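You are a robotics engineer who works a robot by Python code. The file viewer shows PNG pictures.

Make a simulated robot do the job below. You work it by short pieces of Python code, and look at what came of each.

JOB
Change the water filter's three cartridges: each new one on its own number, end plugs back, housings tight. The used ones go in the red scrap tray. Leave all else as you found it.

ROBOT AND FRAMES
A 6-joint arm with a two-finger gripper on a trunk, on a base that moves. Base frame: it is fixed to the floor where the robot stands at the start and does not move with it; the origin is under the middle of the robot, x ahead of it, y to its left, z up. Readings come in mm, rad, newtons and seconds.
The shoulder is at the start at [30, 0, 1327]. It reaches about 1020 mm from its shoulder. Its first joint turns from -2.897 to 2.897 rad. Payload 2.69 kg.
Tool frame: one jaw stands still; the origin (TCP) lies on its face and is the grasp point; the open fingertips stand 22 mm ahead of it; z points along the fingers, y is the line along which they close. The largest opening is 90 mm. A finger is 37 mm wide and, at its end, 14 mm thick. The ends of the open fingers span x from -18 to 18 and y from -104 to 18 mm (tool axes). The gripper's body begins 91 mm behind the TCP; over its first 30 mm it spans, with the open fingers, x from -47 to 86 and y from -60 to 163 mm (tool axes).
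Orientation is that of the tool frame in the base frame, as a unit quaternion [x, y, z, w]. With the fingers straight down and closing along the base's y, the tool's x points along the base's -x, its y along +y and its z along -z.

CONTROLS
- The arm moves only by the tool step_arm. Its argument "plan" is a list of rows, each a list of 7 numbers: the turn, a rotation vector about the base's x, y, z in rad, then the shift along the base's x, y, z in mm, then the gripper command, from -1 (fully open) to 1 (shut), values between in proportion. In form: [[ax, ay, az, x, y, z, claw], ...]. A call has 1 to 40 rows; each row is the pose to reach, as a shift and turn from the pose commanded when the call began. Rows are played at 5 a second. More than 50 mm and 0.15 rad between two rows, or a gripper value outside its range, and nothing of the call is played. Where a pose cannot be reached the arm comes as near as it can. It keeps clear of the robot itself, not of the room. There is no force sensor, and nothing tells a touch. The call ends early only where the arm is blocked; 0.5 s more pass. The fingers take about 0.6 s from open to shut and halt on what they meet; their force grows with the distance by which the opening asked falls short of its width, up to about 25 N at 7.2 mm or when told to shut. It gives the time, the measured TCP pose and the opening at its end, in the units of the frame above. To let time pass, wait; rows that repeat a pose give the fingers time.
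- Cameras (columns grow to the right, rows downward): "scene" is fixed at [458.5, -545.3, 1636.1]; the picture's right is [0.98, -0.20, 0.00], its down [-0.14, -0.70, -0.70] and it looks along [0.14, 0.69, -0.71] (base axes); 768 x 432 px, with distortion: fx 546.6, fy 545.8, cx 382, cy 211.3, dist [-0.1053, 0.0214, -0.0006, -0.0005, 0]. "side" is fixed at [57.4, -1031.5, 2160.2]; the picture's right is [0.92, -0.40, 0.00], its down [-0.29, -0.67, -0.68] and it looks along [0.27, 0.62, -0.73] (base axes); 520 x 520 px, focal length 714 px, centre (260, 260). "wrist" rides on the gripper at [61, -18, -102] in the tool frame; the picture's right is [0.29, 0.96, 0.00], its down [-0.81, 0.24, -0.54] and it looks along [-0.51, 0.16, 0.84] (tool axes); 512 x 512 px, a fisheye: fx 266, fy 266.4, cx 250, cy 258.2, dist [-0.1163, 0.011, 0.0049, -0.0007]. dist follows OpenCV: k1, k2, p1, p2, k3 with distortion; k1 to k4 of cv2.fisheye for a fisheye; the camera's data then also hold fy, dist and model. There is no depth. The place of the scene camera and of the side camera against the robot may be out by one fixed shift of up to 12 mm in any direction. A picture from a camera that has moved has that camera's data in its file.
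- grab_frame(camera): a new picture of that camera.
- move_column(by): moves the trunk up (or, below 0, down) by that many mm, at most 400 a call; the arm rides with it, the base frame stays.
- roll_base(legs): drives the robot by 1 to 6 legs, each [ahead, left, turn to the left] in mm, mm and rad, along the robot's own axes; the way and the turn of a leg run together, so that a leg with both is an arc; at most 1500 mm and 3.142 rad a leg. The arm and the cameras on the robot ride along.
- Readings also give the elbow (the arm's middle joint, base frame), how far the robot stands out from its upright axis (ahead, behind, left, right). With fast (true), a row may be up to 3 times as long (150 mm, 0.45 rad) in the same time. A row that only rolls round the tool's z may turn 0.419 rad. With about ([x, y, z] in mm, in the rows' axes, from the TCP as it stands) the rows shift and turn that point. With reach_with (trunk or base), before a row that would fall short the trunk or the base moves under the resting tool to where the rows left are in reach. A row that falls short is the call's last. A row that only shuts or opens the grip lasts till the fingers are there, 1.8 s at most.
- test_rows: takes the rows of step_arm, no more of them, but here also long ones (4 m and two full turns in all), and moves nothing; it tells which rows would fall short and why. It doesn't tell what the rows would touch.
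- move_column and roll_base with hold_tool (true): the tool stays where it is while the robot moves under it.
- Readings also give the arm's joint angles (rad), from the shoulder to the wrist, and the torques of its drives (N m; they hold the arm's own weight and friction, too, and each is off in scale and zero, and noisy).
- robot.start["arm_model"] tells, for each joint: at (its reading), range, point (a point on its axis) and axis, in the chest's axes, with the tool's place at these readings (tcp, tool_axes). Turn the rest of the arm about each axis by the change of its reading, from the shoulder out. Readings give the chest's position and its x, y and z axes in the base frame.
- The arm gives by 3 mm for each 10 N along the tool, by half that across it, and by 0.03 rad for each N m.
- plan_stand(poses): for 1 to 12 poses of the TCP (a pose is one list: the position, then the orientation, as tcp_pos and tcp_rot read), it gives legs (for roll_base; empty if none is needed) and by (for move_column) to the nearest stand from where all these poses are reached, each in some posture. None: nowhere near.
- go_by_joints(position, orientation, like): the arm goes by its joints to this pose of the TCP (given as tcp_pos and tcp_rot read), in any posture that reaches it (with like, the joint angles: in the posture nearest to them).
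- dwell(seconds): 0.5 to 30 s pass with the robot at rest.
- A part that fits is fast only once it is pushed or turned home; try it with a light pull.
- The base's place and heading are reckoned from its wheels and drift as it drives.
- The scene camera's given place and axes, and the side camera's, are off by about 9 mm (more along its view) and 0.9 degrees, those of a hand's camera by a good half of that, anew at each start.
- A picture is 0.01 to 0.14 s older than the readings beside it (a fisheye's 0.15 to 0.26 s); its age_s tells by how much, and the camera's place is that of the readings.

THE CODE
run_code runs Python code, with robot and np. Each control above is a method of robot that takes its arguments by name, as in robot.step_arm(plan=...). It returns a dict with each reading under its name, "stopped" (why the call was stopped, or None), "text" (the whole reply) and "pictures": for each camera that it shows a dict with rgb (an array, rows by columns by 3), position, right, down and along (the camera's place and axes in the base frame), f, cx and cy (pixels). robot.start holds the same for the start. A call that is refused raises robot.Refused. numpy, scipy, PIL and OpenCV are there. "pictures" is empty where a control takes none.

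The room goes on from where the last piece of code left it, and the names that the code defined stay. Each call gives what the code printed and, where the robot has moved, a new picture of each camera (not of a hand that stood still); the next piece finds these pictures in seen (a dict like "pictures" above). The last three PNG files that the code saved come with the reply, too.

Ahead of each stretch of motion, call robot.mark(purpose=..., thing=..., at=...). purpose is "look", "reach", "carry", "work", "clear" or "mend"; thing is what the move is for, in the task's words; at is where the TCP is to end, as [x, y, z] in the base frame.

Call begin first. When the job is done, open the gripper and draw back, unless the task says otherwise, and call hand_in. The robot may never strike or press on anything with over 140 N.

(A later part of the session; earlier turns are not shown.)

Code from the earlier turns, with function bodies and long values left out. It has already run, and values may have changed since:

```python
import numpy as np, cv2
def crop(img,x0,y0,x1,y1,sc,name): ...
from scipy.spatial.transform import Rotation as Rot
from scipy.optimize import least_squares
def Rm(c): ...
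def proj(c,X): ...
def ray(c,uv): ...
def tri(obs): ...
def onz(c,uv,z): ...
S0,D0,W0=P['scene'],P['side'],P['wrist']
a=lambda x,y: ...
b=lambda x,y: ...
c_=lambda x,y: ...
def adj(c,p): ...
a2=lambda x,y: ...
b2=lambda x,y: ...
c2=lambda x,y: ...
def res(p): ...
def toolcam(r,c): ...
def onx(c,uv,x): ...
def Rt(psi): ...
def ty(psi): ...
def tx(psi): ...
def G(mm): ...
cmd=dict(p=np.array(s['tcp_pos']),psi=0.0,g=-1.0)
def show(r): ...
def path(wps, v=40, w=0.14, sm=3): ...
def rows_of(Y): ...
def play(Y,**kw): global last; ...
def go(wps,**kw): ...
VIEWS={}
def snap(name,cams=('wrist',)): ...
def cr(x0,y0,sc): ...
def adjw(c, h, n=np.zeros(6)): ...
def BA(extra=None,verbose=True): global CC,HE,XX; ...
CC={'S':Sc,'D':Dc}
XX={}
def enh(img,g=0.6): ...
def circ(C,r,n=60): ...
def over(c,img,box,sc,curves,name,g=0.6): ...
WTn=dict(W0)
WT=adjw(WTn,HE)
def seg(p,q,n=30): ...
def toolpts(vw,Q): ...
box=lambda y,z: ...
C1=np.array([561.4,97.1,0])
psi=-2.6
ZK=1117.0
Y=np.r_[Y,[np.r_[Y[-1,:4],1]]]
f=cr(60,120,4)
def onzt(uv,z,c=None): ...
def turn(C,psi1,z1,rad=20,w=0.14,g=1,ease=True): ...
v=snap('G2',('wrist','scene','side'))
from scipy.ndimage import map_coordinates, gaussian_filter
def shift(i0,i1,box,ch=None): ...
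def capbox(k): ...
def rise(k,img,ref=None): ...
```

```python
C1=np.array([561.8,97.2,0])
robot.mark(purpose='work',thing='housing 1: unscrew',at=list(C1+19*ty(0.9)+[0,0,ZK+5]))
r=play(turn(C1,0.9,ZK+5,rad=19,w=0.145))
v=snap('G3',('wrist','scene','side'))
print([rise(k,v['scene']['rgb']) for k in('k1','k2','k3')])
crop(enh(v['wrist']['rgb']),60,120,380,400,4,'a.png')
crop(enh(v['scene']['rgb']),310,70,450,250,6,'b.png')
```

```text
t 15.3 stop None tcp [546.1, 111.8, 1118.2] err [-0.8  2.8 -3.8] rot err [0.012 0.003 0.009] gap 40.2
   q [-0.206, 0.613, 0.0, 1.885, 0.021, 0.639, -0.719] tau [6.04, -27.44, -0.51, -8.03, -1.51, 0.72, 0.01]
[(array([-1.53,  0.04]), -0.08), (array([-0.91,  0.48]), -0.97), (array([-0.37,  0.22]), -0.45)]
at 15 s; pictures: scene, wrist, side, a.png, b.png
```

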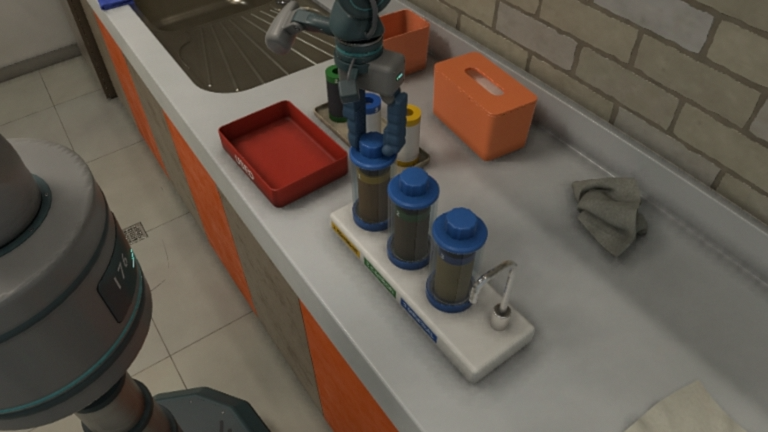

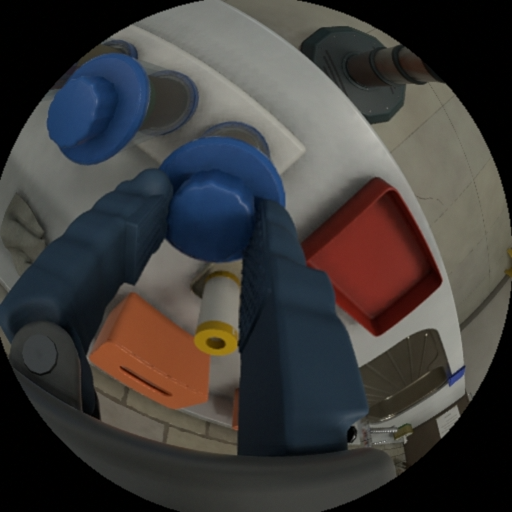

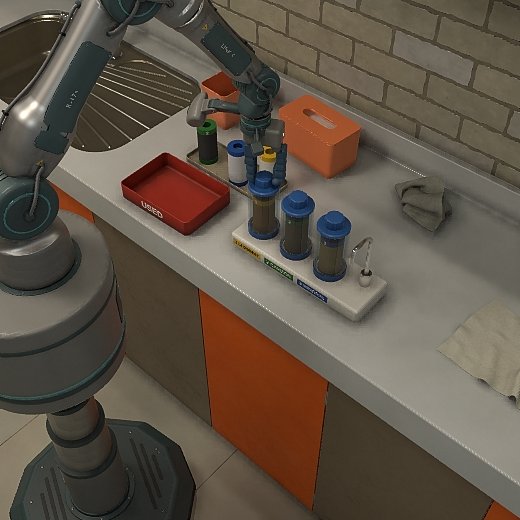

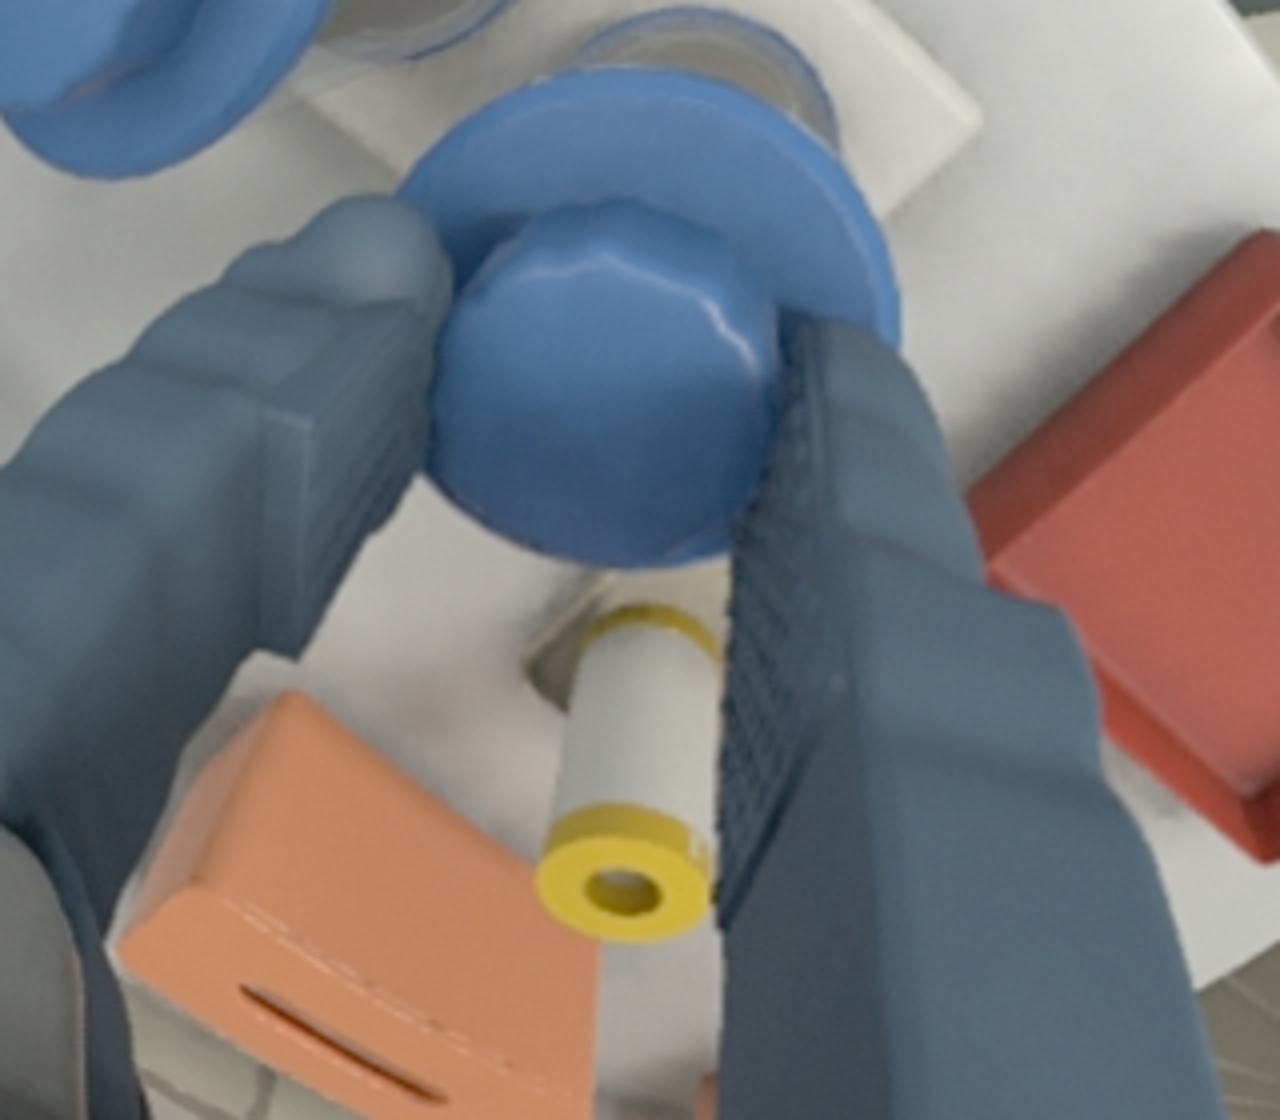

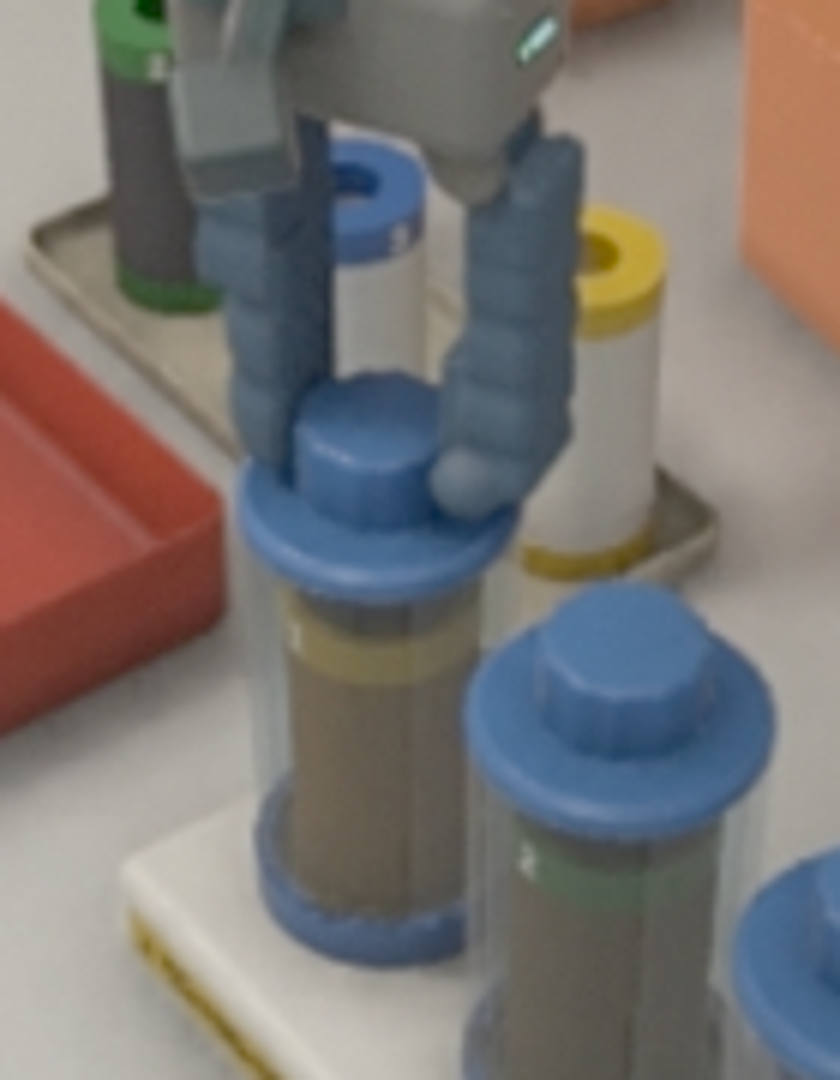

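```python
def pose(vw):
    r=vw['r']; c=vw['wrist']
    Rc=Rm(c).T@Rm(WTn)   # tool rotation from the camera's axes
    Rq=Rot.from_quat(r['tcp_rot']).as_matrix()
    R=Rot.from_matrix([Rc,Rq]).mean().as_matrix()
    p1=np.array(r['tcp_pos']); p2=np.array(c['position'])-R@WTn['position']
    return (p1+p2)/2,R,p1,p2
for n in('A','B','G1','G2','G3'):
    p,R,p1,p2=pose(VIEWS[n]); print(n,p1,p2.round(1),VIEWS[n]['cmd']['p'].round(1),[(p+R@np.array([a_,b_,5])).round(1) for a_,b_ in((1.4,-18),(0,-20))],VIEWS[n]['r']['chest position'])
crop(enh(VIEWS['G1']['scene']['rgb']),345,195,405,240,14,'a.png')
crop(enh(VIEWS['G3']['scene']['rgb']),345,195,405,240,14,'b.png')
crop(enh(VIEWS['G3']['side']['rgb']),235,160,335,270,10,'c.png')
```

```text
A [ 489.4  -98.1 1252.7] [ 488.3  -99.3 1252.5] [ 490. -100. 1250.] [array([ 471.5, -103.9, 1247.7]), array([ 470.1, -105.9, 1247.7])] [3.4, -0.0, 1324.9]
B [ 572.9   78.8 1173.7] [ 572.3   78.7 1174.4] [ 573.7   76.7 1172. ] [array([ 564.5,   94.9, 1169.1]), array([ 562.3,   95.9, 1169.1])] [4.9, 0.9, 1325.0]
G1 [ 569.2   81.1 1116.7] [ 570.3   81.2 1117.9] [ 571.7   80.  1117. ] [array([ 561.7,   97.3, 1112.3]), array([ 559.5,   98.3, 1112.3])] [5.2, 1.3, 1325.0]
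G2 [ 582.4   96.2 1117.6] [ 581.    97.6 1118.1] [ 581.4   97.5 1118. ] [array([ 563.7,   97.9, 1112.8]), array([ 561.7,   96.4, 1112.8])] [6.9, -0.6, 1325.5]
G3 [ 546.1  111.8 1118.2] [ 545.5  113.4 1119.5] [ 546.9  109.  1122. ] [array([ 559.1,  100.5, 1113.7]), array([ 561.6,  100.4, 1113.7])] [4.2, 2.5, 1325.6]
at 15 s; pictures: a.png, b.png, c.png
```

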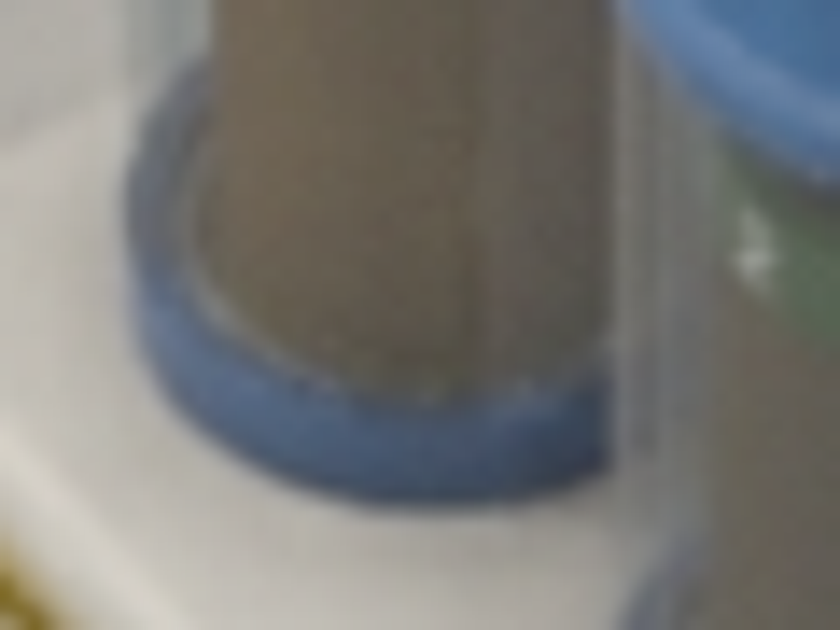

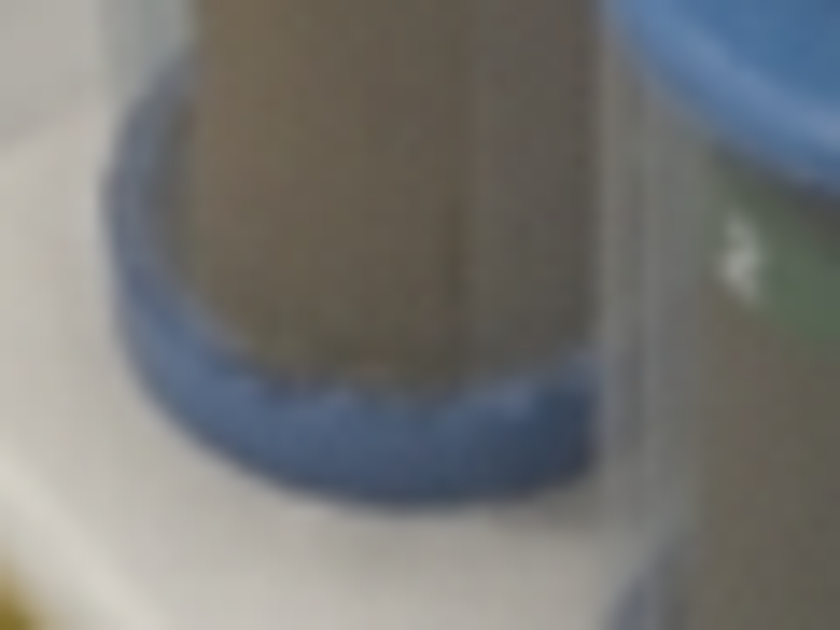

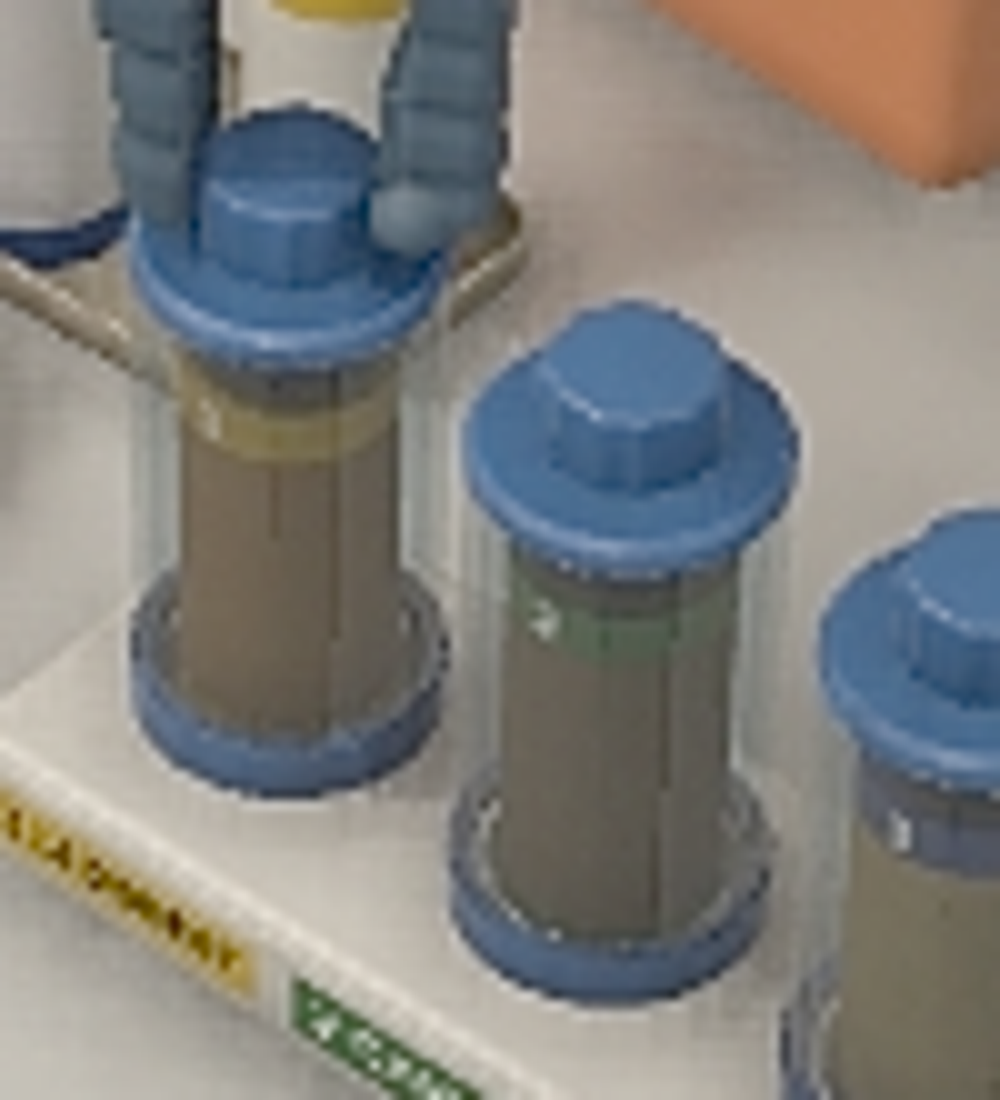

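```python
def tcp_for(C,psi,z,ab): return np.r_[(np.r_[C[:2],0]-ab[0]*tx(psi)-ab[1]*ty(psi))[:2],z]
def turn(C,psi1,z0,z1,ab,w=0.145,g=1):
    p0=cmd['psi']; n=int(np.ceil(abs(psi1-p0)/w))
    u=np.convolve(np.r_[0,np.linspace(0,1,n+1),1],[.5,.5],'valid')[1:]
    return np.array([np.r_[tcp_for(C,p0+(psi1-p0)*t,z0+(z1-z0)*t,ab),p0+(psi1-p0)*t,g] for t in u])
AB=(2.7,-19.6); C1=np.array([560.0,98.3,0])
robot.mark(purpose='work',thing='housing 1: unscrew',at=list(tcp_for(C1,3.05,1121,AB)))
Y=turn(C1,3.05,1120,1121.5,AB)
print(robot.test_rows(plan=rows_of(Y))['text'])
r=play(Y)
v=snap('G4',('wrist','scene','side'))
print([rise(k,v['scene']['rgb']) for k in('k1','k2','k3')]); print(pose(v)[2:])
crop(enh(v['wrist']['rgb']),60,120,380,400,4,'a.png')
crop(enh(v['scene']['rgb']),310,70,450,250,6,'b.png')
```

```text
every row is in reach
t 19.0 stop None tcp [554.7, 78.3, 1119.5] err [-0.8 -0.7 -2. ] rot err [-0.008  0.004  0.002] gap 40.2
   q [-0.152, 0.621, 0.0, 1.866, -0.012, 0.658, -2.89] tau [1.8, -25.82, -1.14, -9.1, -0.09, -0.44, -0.1]
[(array([-1.27,  0.3 ]), -0.61), (array([-0.93,  0.46]), -0.93), (array([-0.28,  0.24]), -0.49)]
(array([ 554.7,   78.3, 1119.5]), array([ 555.14003156,   78.75485638, 1120.04957883]))
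at 19 s; pictures: scene, wrist, side, a.png, b.png
```

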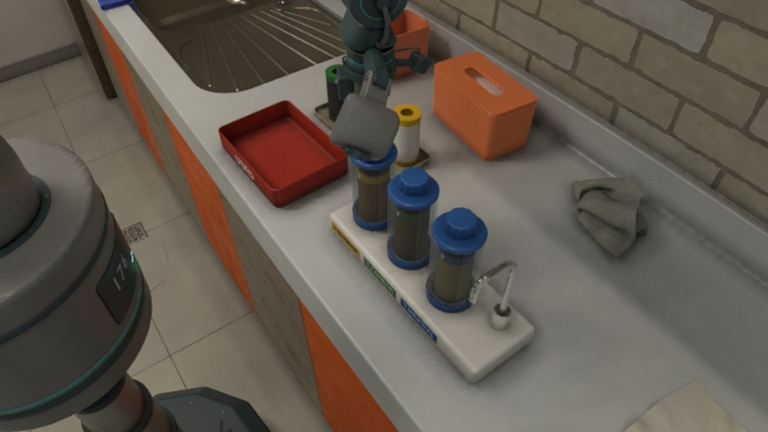

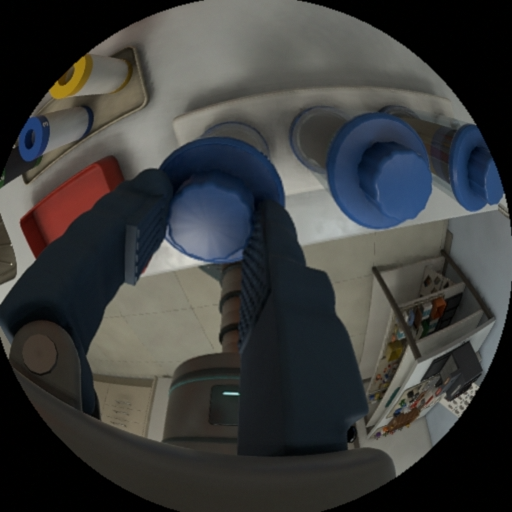

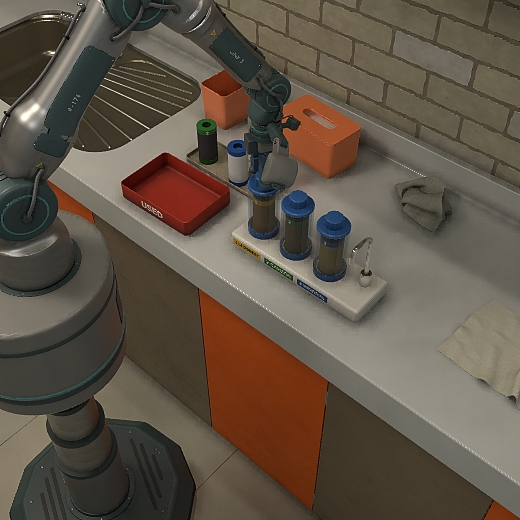

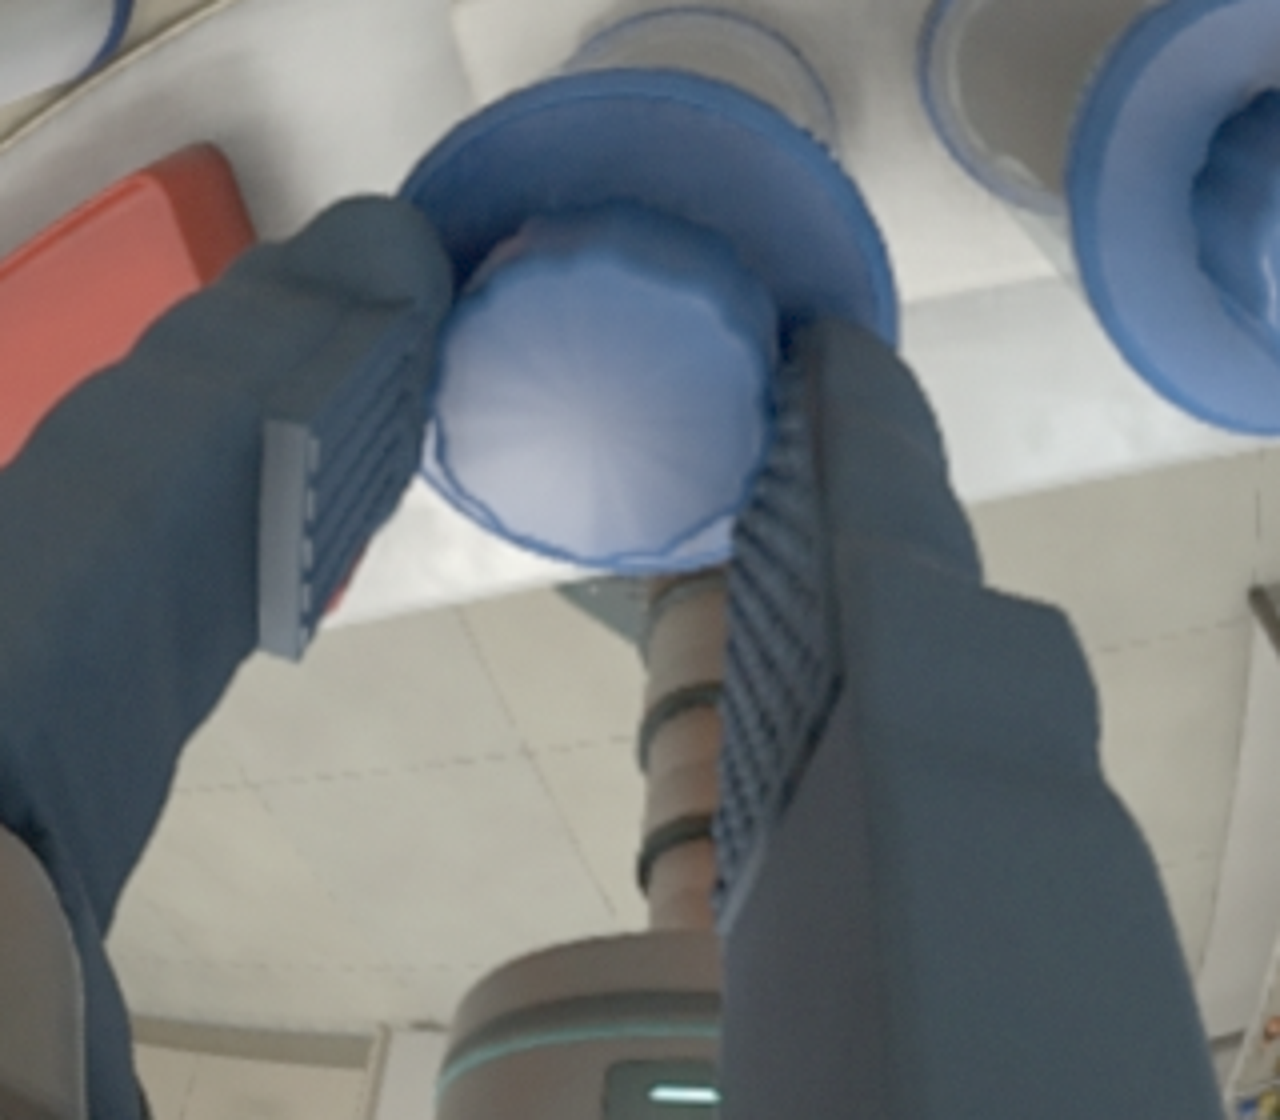

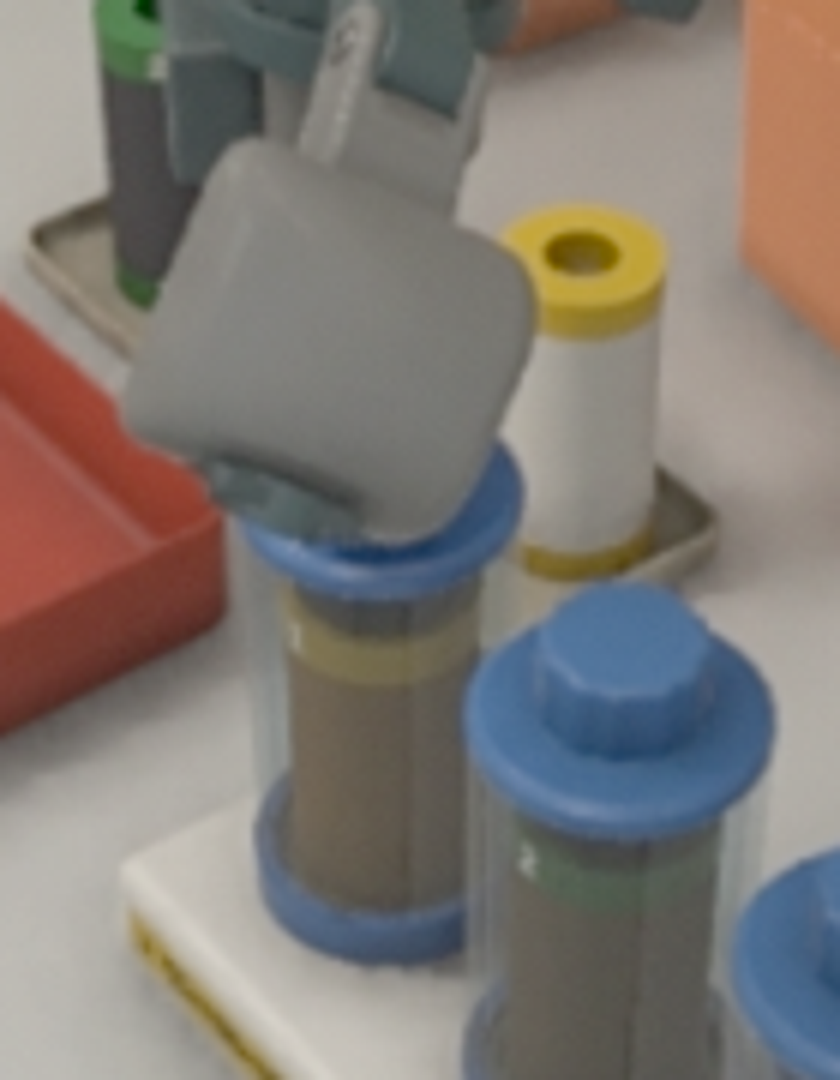

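```python
robot.mark(purpose='work',thing='housing 1: lift off',at=list(cmd['p']+[0,0,3]))
r=play([np.r_[cmd['p']+[0,0,1.5],cmd['psi'],1],np.r_[cmd['p']+[0,0,3],cmd['psi'],1]])
v=snap('G5',('wrist','scene','side'))
print([rise(k,v['scene']['rgb']) for k in('k1','k2','k3')]); print(pose(v)[2:])
crop(enh(v['scene']['rgb']),310,70,450,250,6,'b.png')
```

```text
t 19.5 stop None tcp [554.7, 78.4, 1119.5] err [-0.8 -0.6 -5. ] rot err [-0.008  0.002 -0.002] gap 40.2
   q [-0.154, 0.618, 0.0, 1.871, -0.014, 0.654, -2.885] tau [-1.3, -29.84, -0.91, -9.75, 0.18, 0.12, -0.09]
[(array([-1.22,  0.3 ]), -0.61), (array([-1.05,  0.47]), -0.95), (array([-0.35,  0.28]), -0.58)]
(array([ 554.7,   78.4, 1119.5]), array([ 555.00019492,   78.97586752, 1120.03571162]))
at 20 s; pictures: scene, wrist, side, b.png
```

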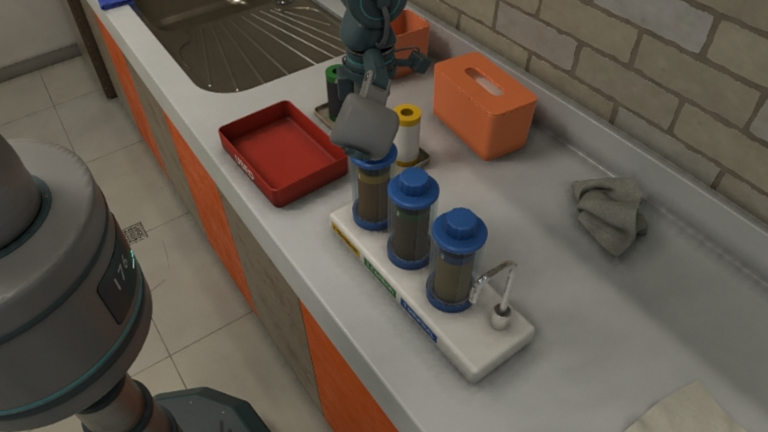

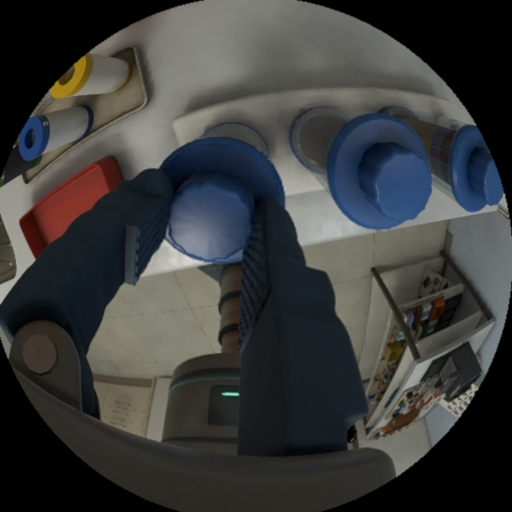

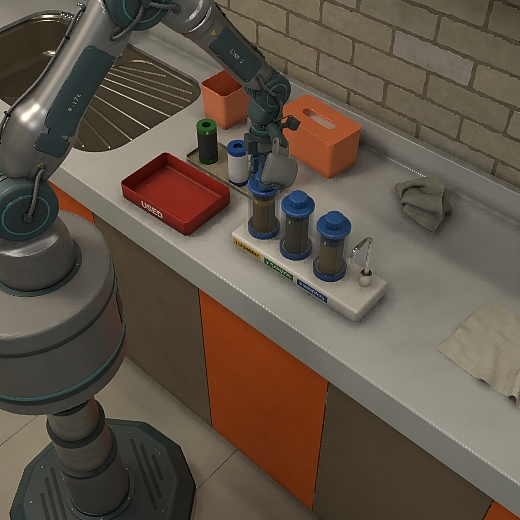

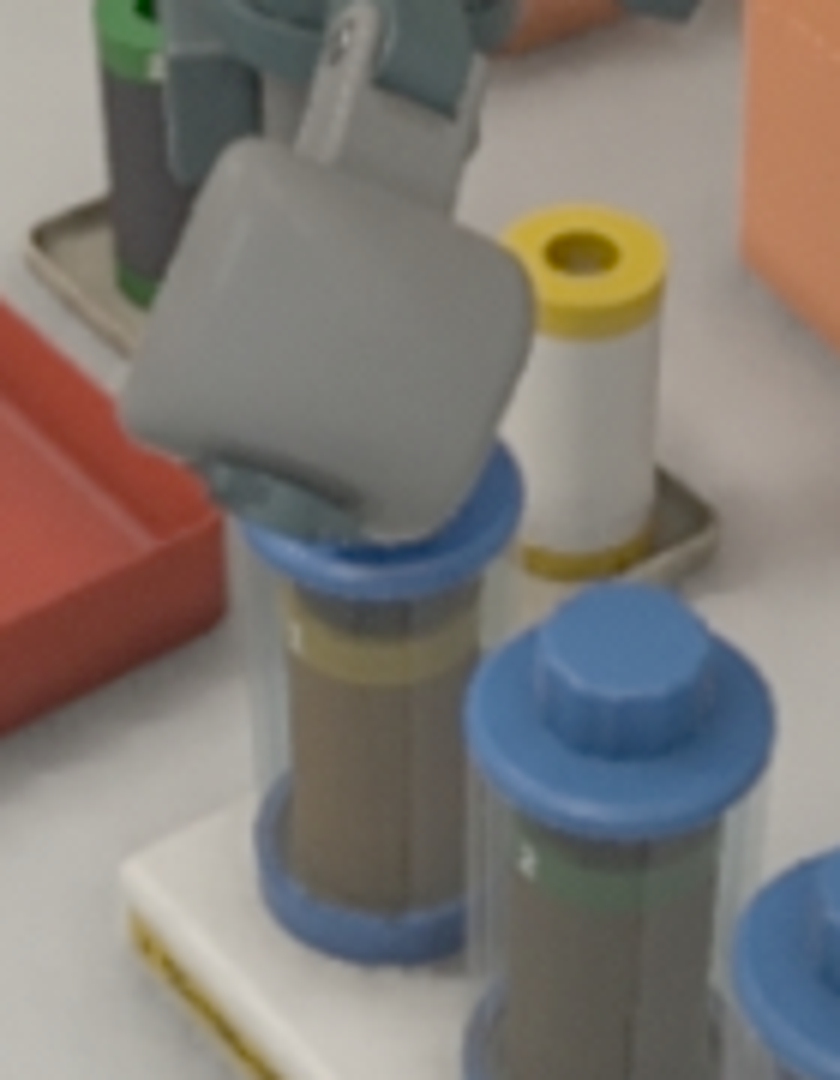

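```python
C1=np.array([559.7,98.1,0])
def rewind(C,psi1,z0,z1,ab0,ab1=(0,-19.7),w=0.3,gap=54):
    p0=cmd['psi']
    pre=[np.r_[tcp_for(C,p0,z0,ab0),p0,G(gap)],np.r_[tcp_for(C,p0,z0+1,(0,-23.5)),p0,G(gap)]]
    n=int(np.ceil(abs(psi1-p0)/w)); u=np.convolve(np.r_[0,0,np.linspace(0,1,n+1),1,1],np.ones(3)/3,'valid')[1:]
    mid=[np.r_[tcp_for(C,p0+(psi1-p0)*t,max(z0,z1)+2,(0,-24)),p0+(psi1-p0)*t,G(gap)] for t in u]
    post=[np.r_[tcp_for(C,psi1,z1,ab1),psi1,G(46)],np.r_[tcp_for(C,psi1,z1,ab1),psi1,1]]
    return np.array(pre+mid+post)
Y=rewind(C1,-2.7,1119.6,1119.6,AB)
print(len(Y)); 
robot.mark(purpose='reach',thing='housing 1: fresh grip for the next stroke',at=list(Y[-1,:3]))
r=play(Y,fast=True)
v=snap('G6',('wrist','scene','side'))
print([rise(k,v['scene']['rgb']) for k in('k1','k2','k3')]); print(pose(v)[2:])
crop(enh(v['wrist']['rgb']),60,120,380,400,4,'a.png')
```

```text
26
t 25.5 stop None tcp [567.1, 79.4, 1120.6] err [-1.  -0.9  1. ] rot err [ 0.002  0.    -0.002] gap 40.2
   q [-0.147, 0.639, 0.0, 1.827, 0.0, 0.672, 2.848] tau [0.84, -22.75, -0.55, -7.07, -0.3, -0.18, -0.14]
[(array([-1.88, -0.2 ]), 0.41), (array([-1.12,  0.64]), -1.3), (array([-0.39,  0.32]), -0.66)]
(array([ 567.1,   79.4, 1120.6]), array([ 566.68509269,   79.6922409 , 1121.99389979]))
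at 26 s; pictures: scene, wrist, side, a.png
```

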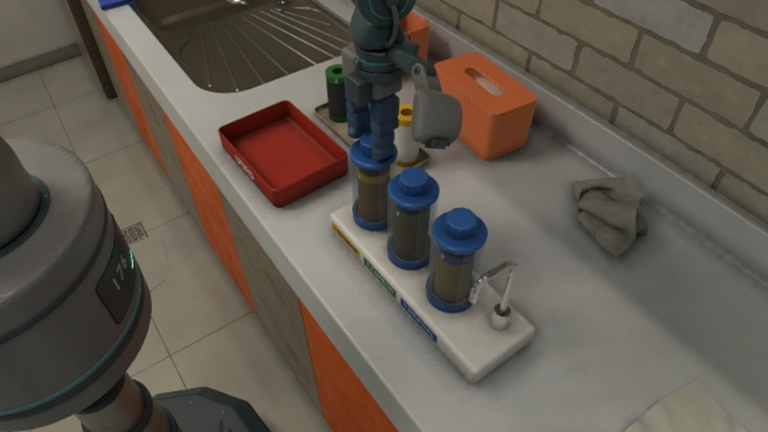

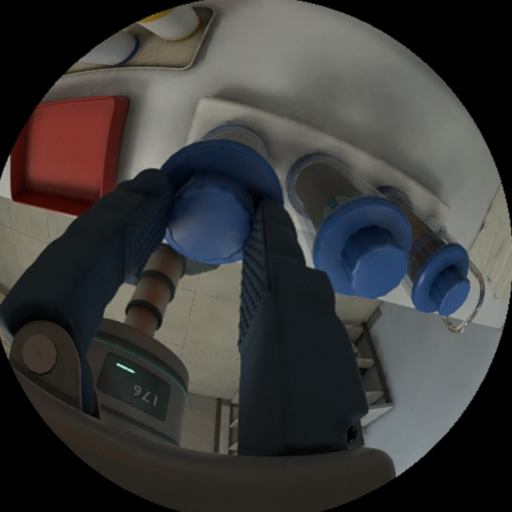

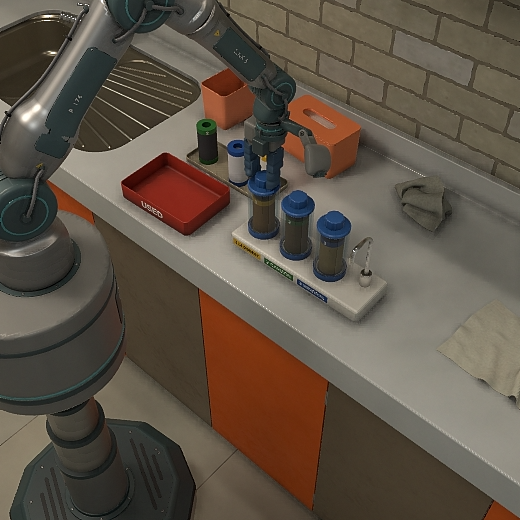

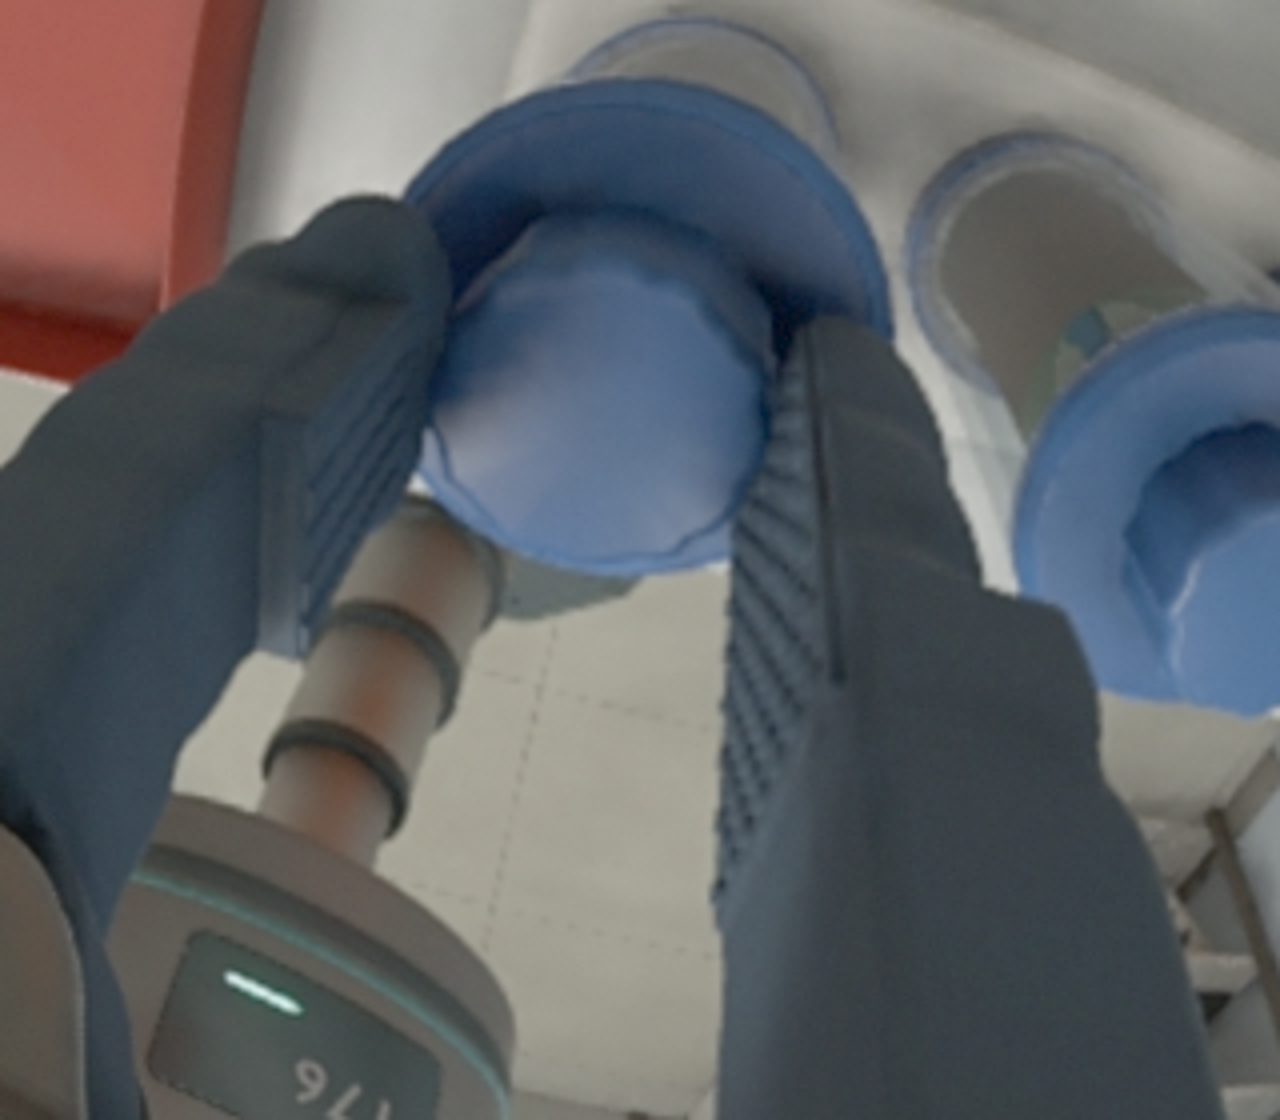

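```python
AB=(1.3,-19.6); C1=np.array([559.8,97.9,0])
Y=turn(C1,-0.1,1122.5,1124.7,AB)
robot.mark(purpose='work',thing='housing 1: unscrew',at=list(Y[-1,:3]))
r=play(Y)
v=snap('G7',('wrist','scene','side'))
print([rise(k,v['scene']['rgb']) for k in('k1','k2','k3')]); print(pose(v)[2:])
crop(enh(v['scene']['rgb']),310,70,450,250,6,'b.png')
```

```text
t 29.6 stop None tcp [562.4, 118.1, 1123.1] err [-0.7  0.8 -1.6] rot err [ 0.004 -0.002 -0.   ] gap 40.2
   q [-0.216, 0.635, 0.0, 1.824, 0.005, 0.674, 0.312] tau [0.98, -25.71, -1.77, -7.04, -0.11, 0.98, -0.2]
[(array([-1.65, -0.72]), 1.46), (array([-0.93,  0.53]), -1.07), (array([-0.29,  0.21]), -0.43)]
(array([ 562.4,  118.1, 1123.1]), array([ 562.11091554,  117.11352182, 1124.34004013]))
at 30 s; pictures: scene, wrist, side, b.png
```

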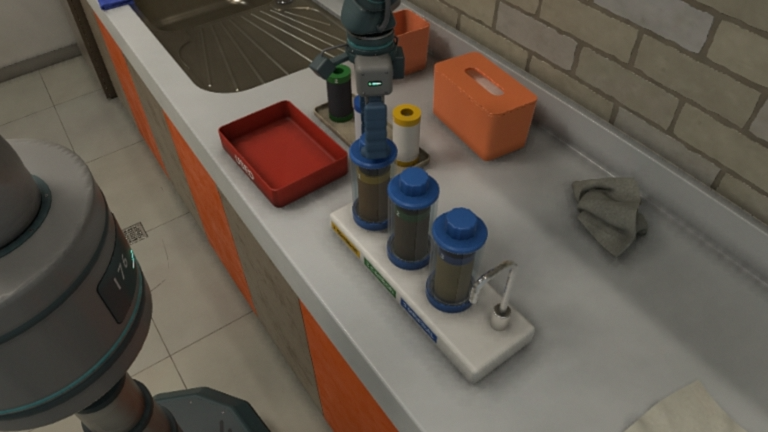

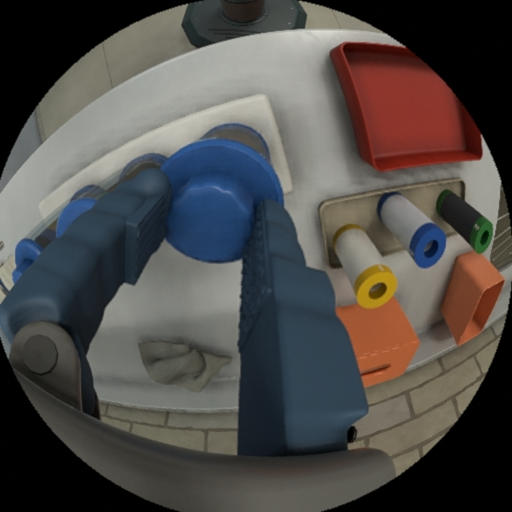

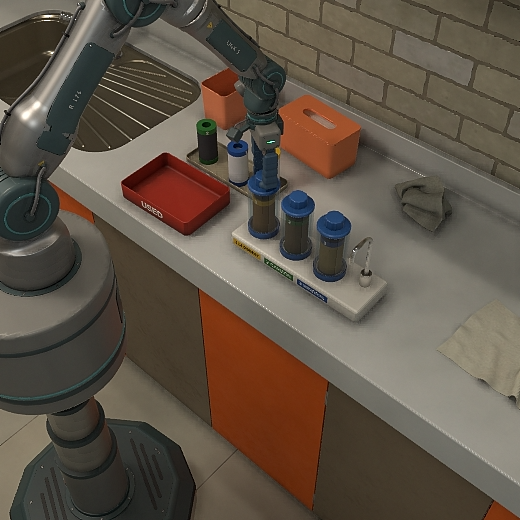

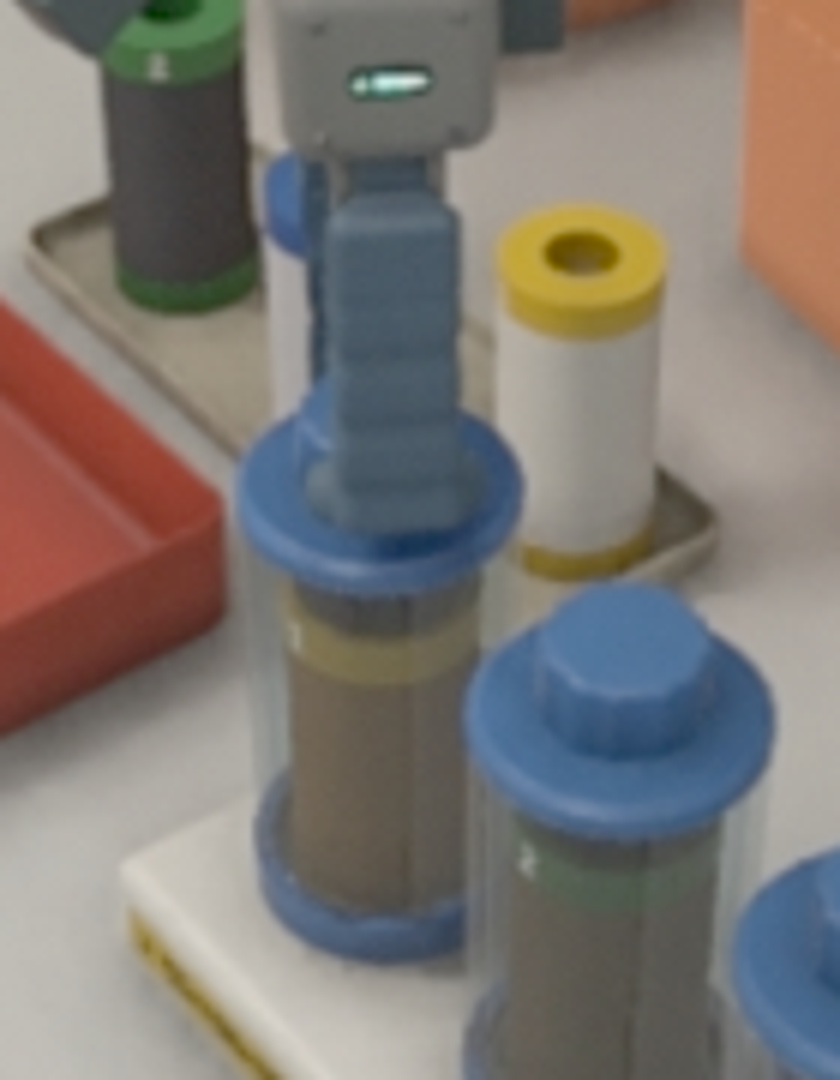

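```python
robot.mark(purpose='work',thing='housing 1: lift off',at=list(cmd['p']+[0,0,3]))
r=play([np.r_[cmd['p']+[0,0,1.5],cmd['psi'],1],np.r_[cmd['p']+[0,0,3],cmd['psi'],1]])
v=snap('G8',('wrist','scene','side'))
print([rise(k,v['scene']['rgb']) for k in('k1','k2','k3')]); print(pose(v)[2:])
crop(enh(v['scene']['rgb']),310,70,450,250,6,'b.png')
```

```text
t 30.2 stop None tcp [562.4, 118.1, 1123.1] err [-0.7  0.8 -4.6] rot err [ 0.006 -0.    -0.   ] gap 40.2
   q [-0.216, 0.635, 0.0, 1.826, 0.007, 0.677, 0.311] tau [0.64, -29.24, -1.26, -7.65, -0.05, 1.12, -0.14]
[(array([-1.6 , -0.68]), 1.38), (array([-0.98,  0.49]), -0.99), (array([-0.28,  0.2 ]), -0.41)]
(array([ 562.4,  118.1, 1123.1]), array([ 562.13492118,  117.79336903, 1123.49423867]))
at 30 s; pictures: scene, wrist, side, b.png
```

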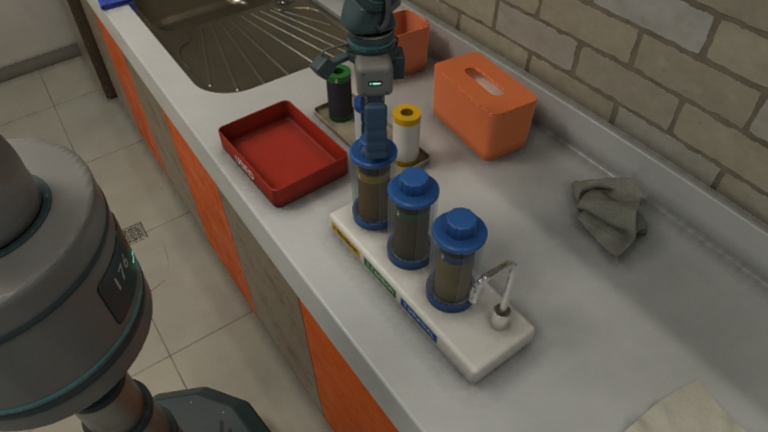

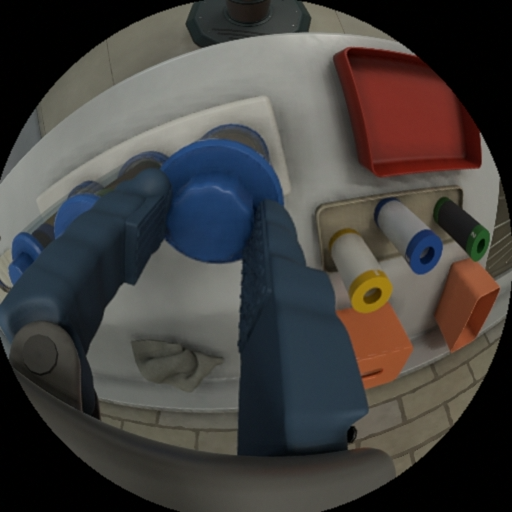

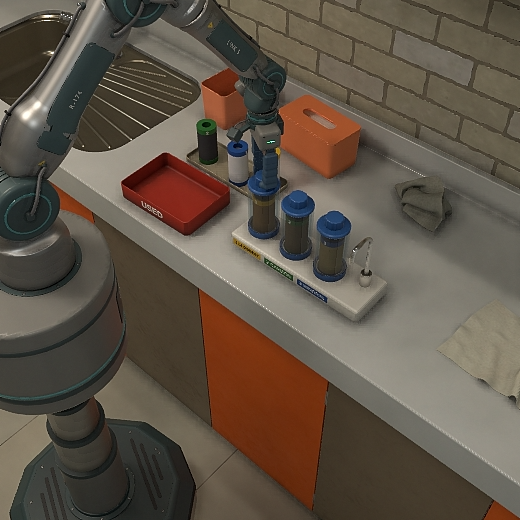

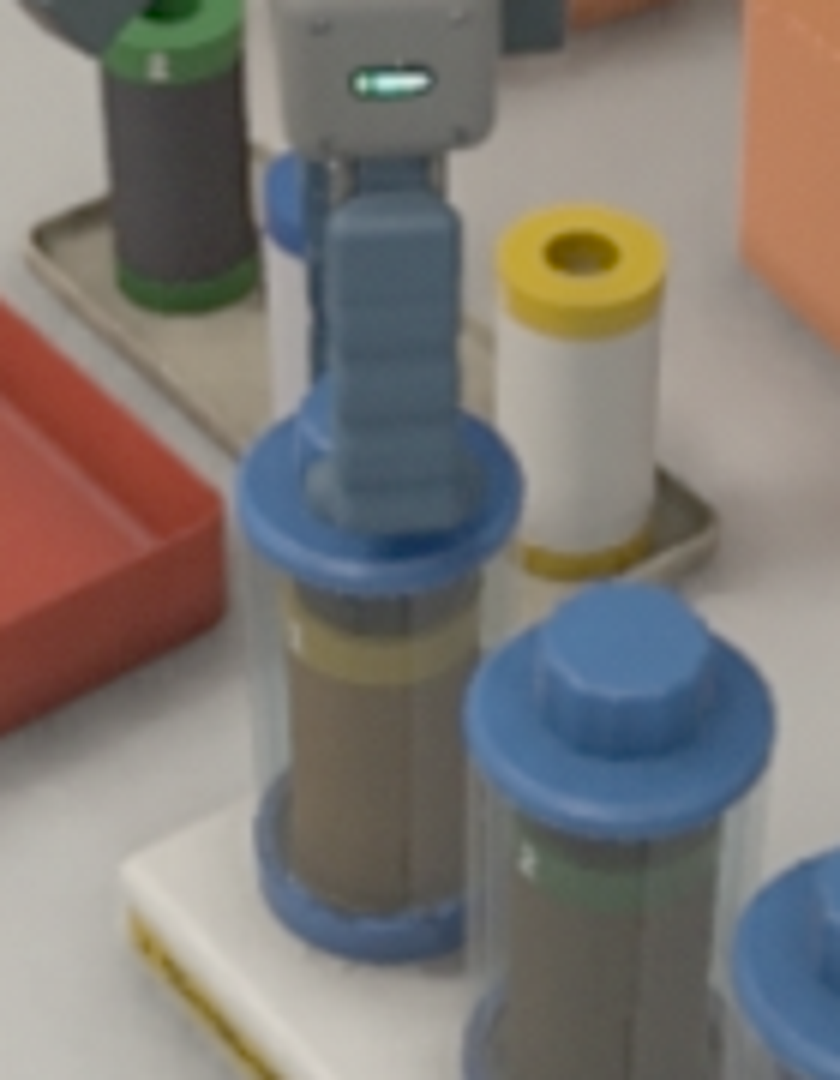

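```python
import time
Y=turn(C1,3.05,1126.3,1128,AB)
Y=np.r_[Y,Y[-1:]]
robot.mark(purpose='work',thing='housing 1: unscrew',at=list(Y[-1,:3]))
r=play(Y)
v=snap('G9',('wrist','scene','side'))
print([rise(k,v['scene']['rgb']) for k in('k1','k2','k3')]); print(pose(v)[2:], v['wrist']['age_s'])
crop(enh(v['scene']['rgb']),310,70,450,250,6,'b.png')
```

```text
t 35.5 stop None tcp [556.6, 76.9, 1126.1] err [-0.1 -1.6 -1.9] rot err [-0.016  0.003 -0.   ] gap 40.2
   q [-0.154, 0.606, 0.0, 1.866, -0.024, 0.67, -2.88] tau [-0.91, -34.28, -1.16, -14.08, 0.36, -0.12, -0.23]
[(array([-1.81, -1.97]), 4.0), (array([-0.53,  0.33]), -0.67), (array([0.15, 0.52]), -1.07)]
(array([ 556.6,   76.9, 1126.1]), array([ 556.38797582,   77.17323602, 1128.56496472])) 0.168
at 36 s; pictures: scene, wrist, side, b.png
```

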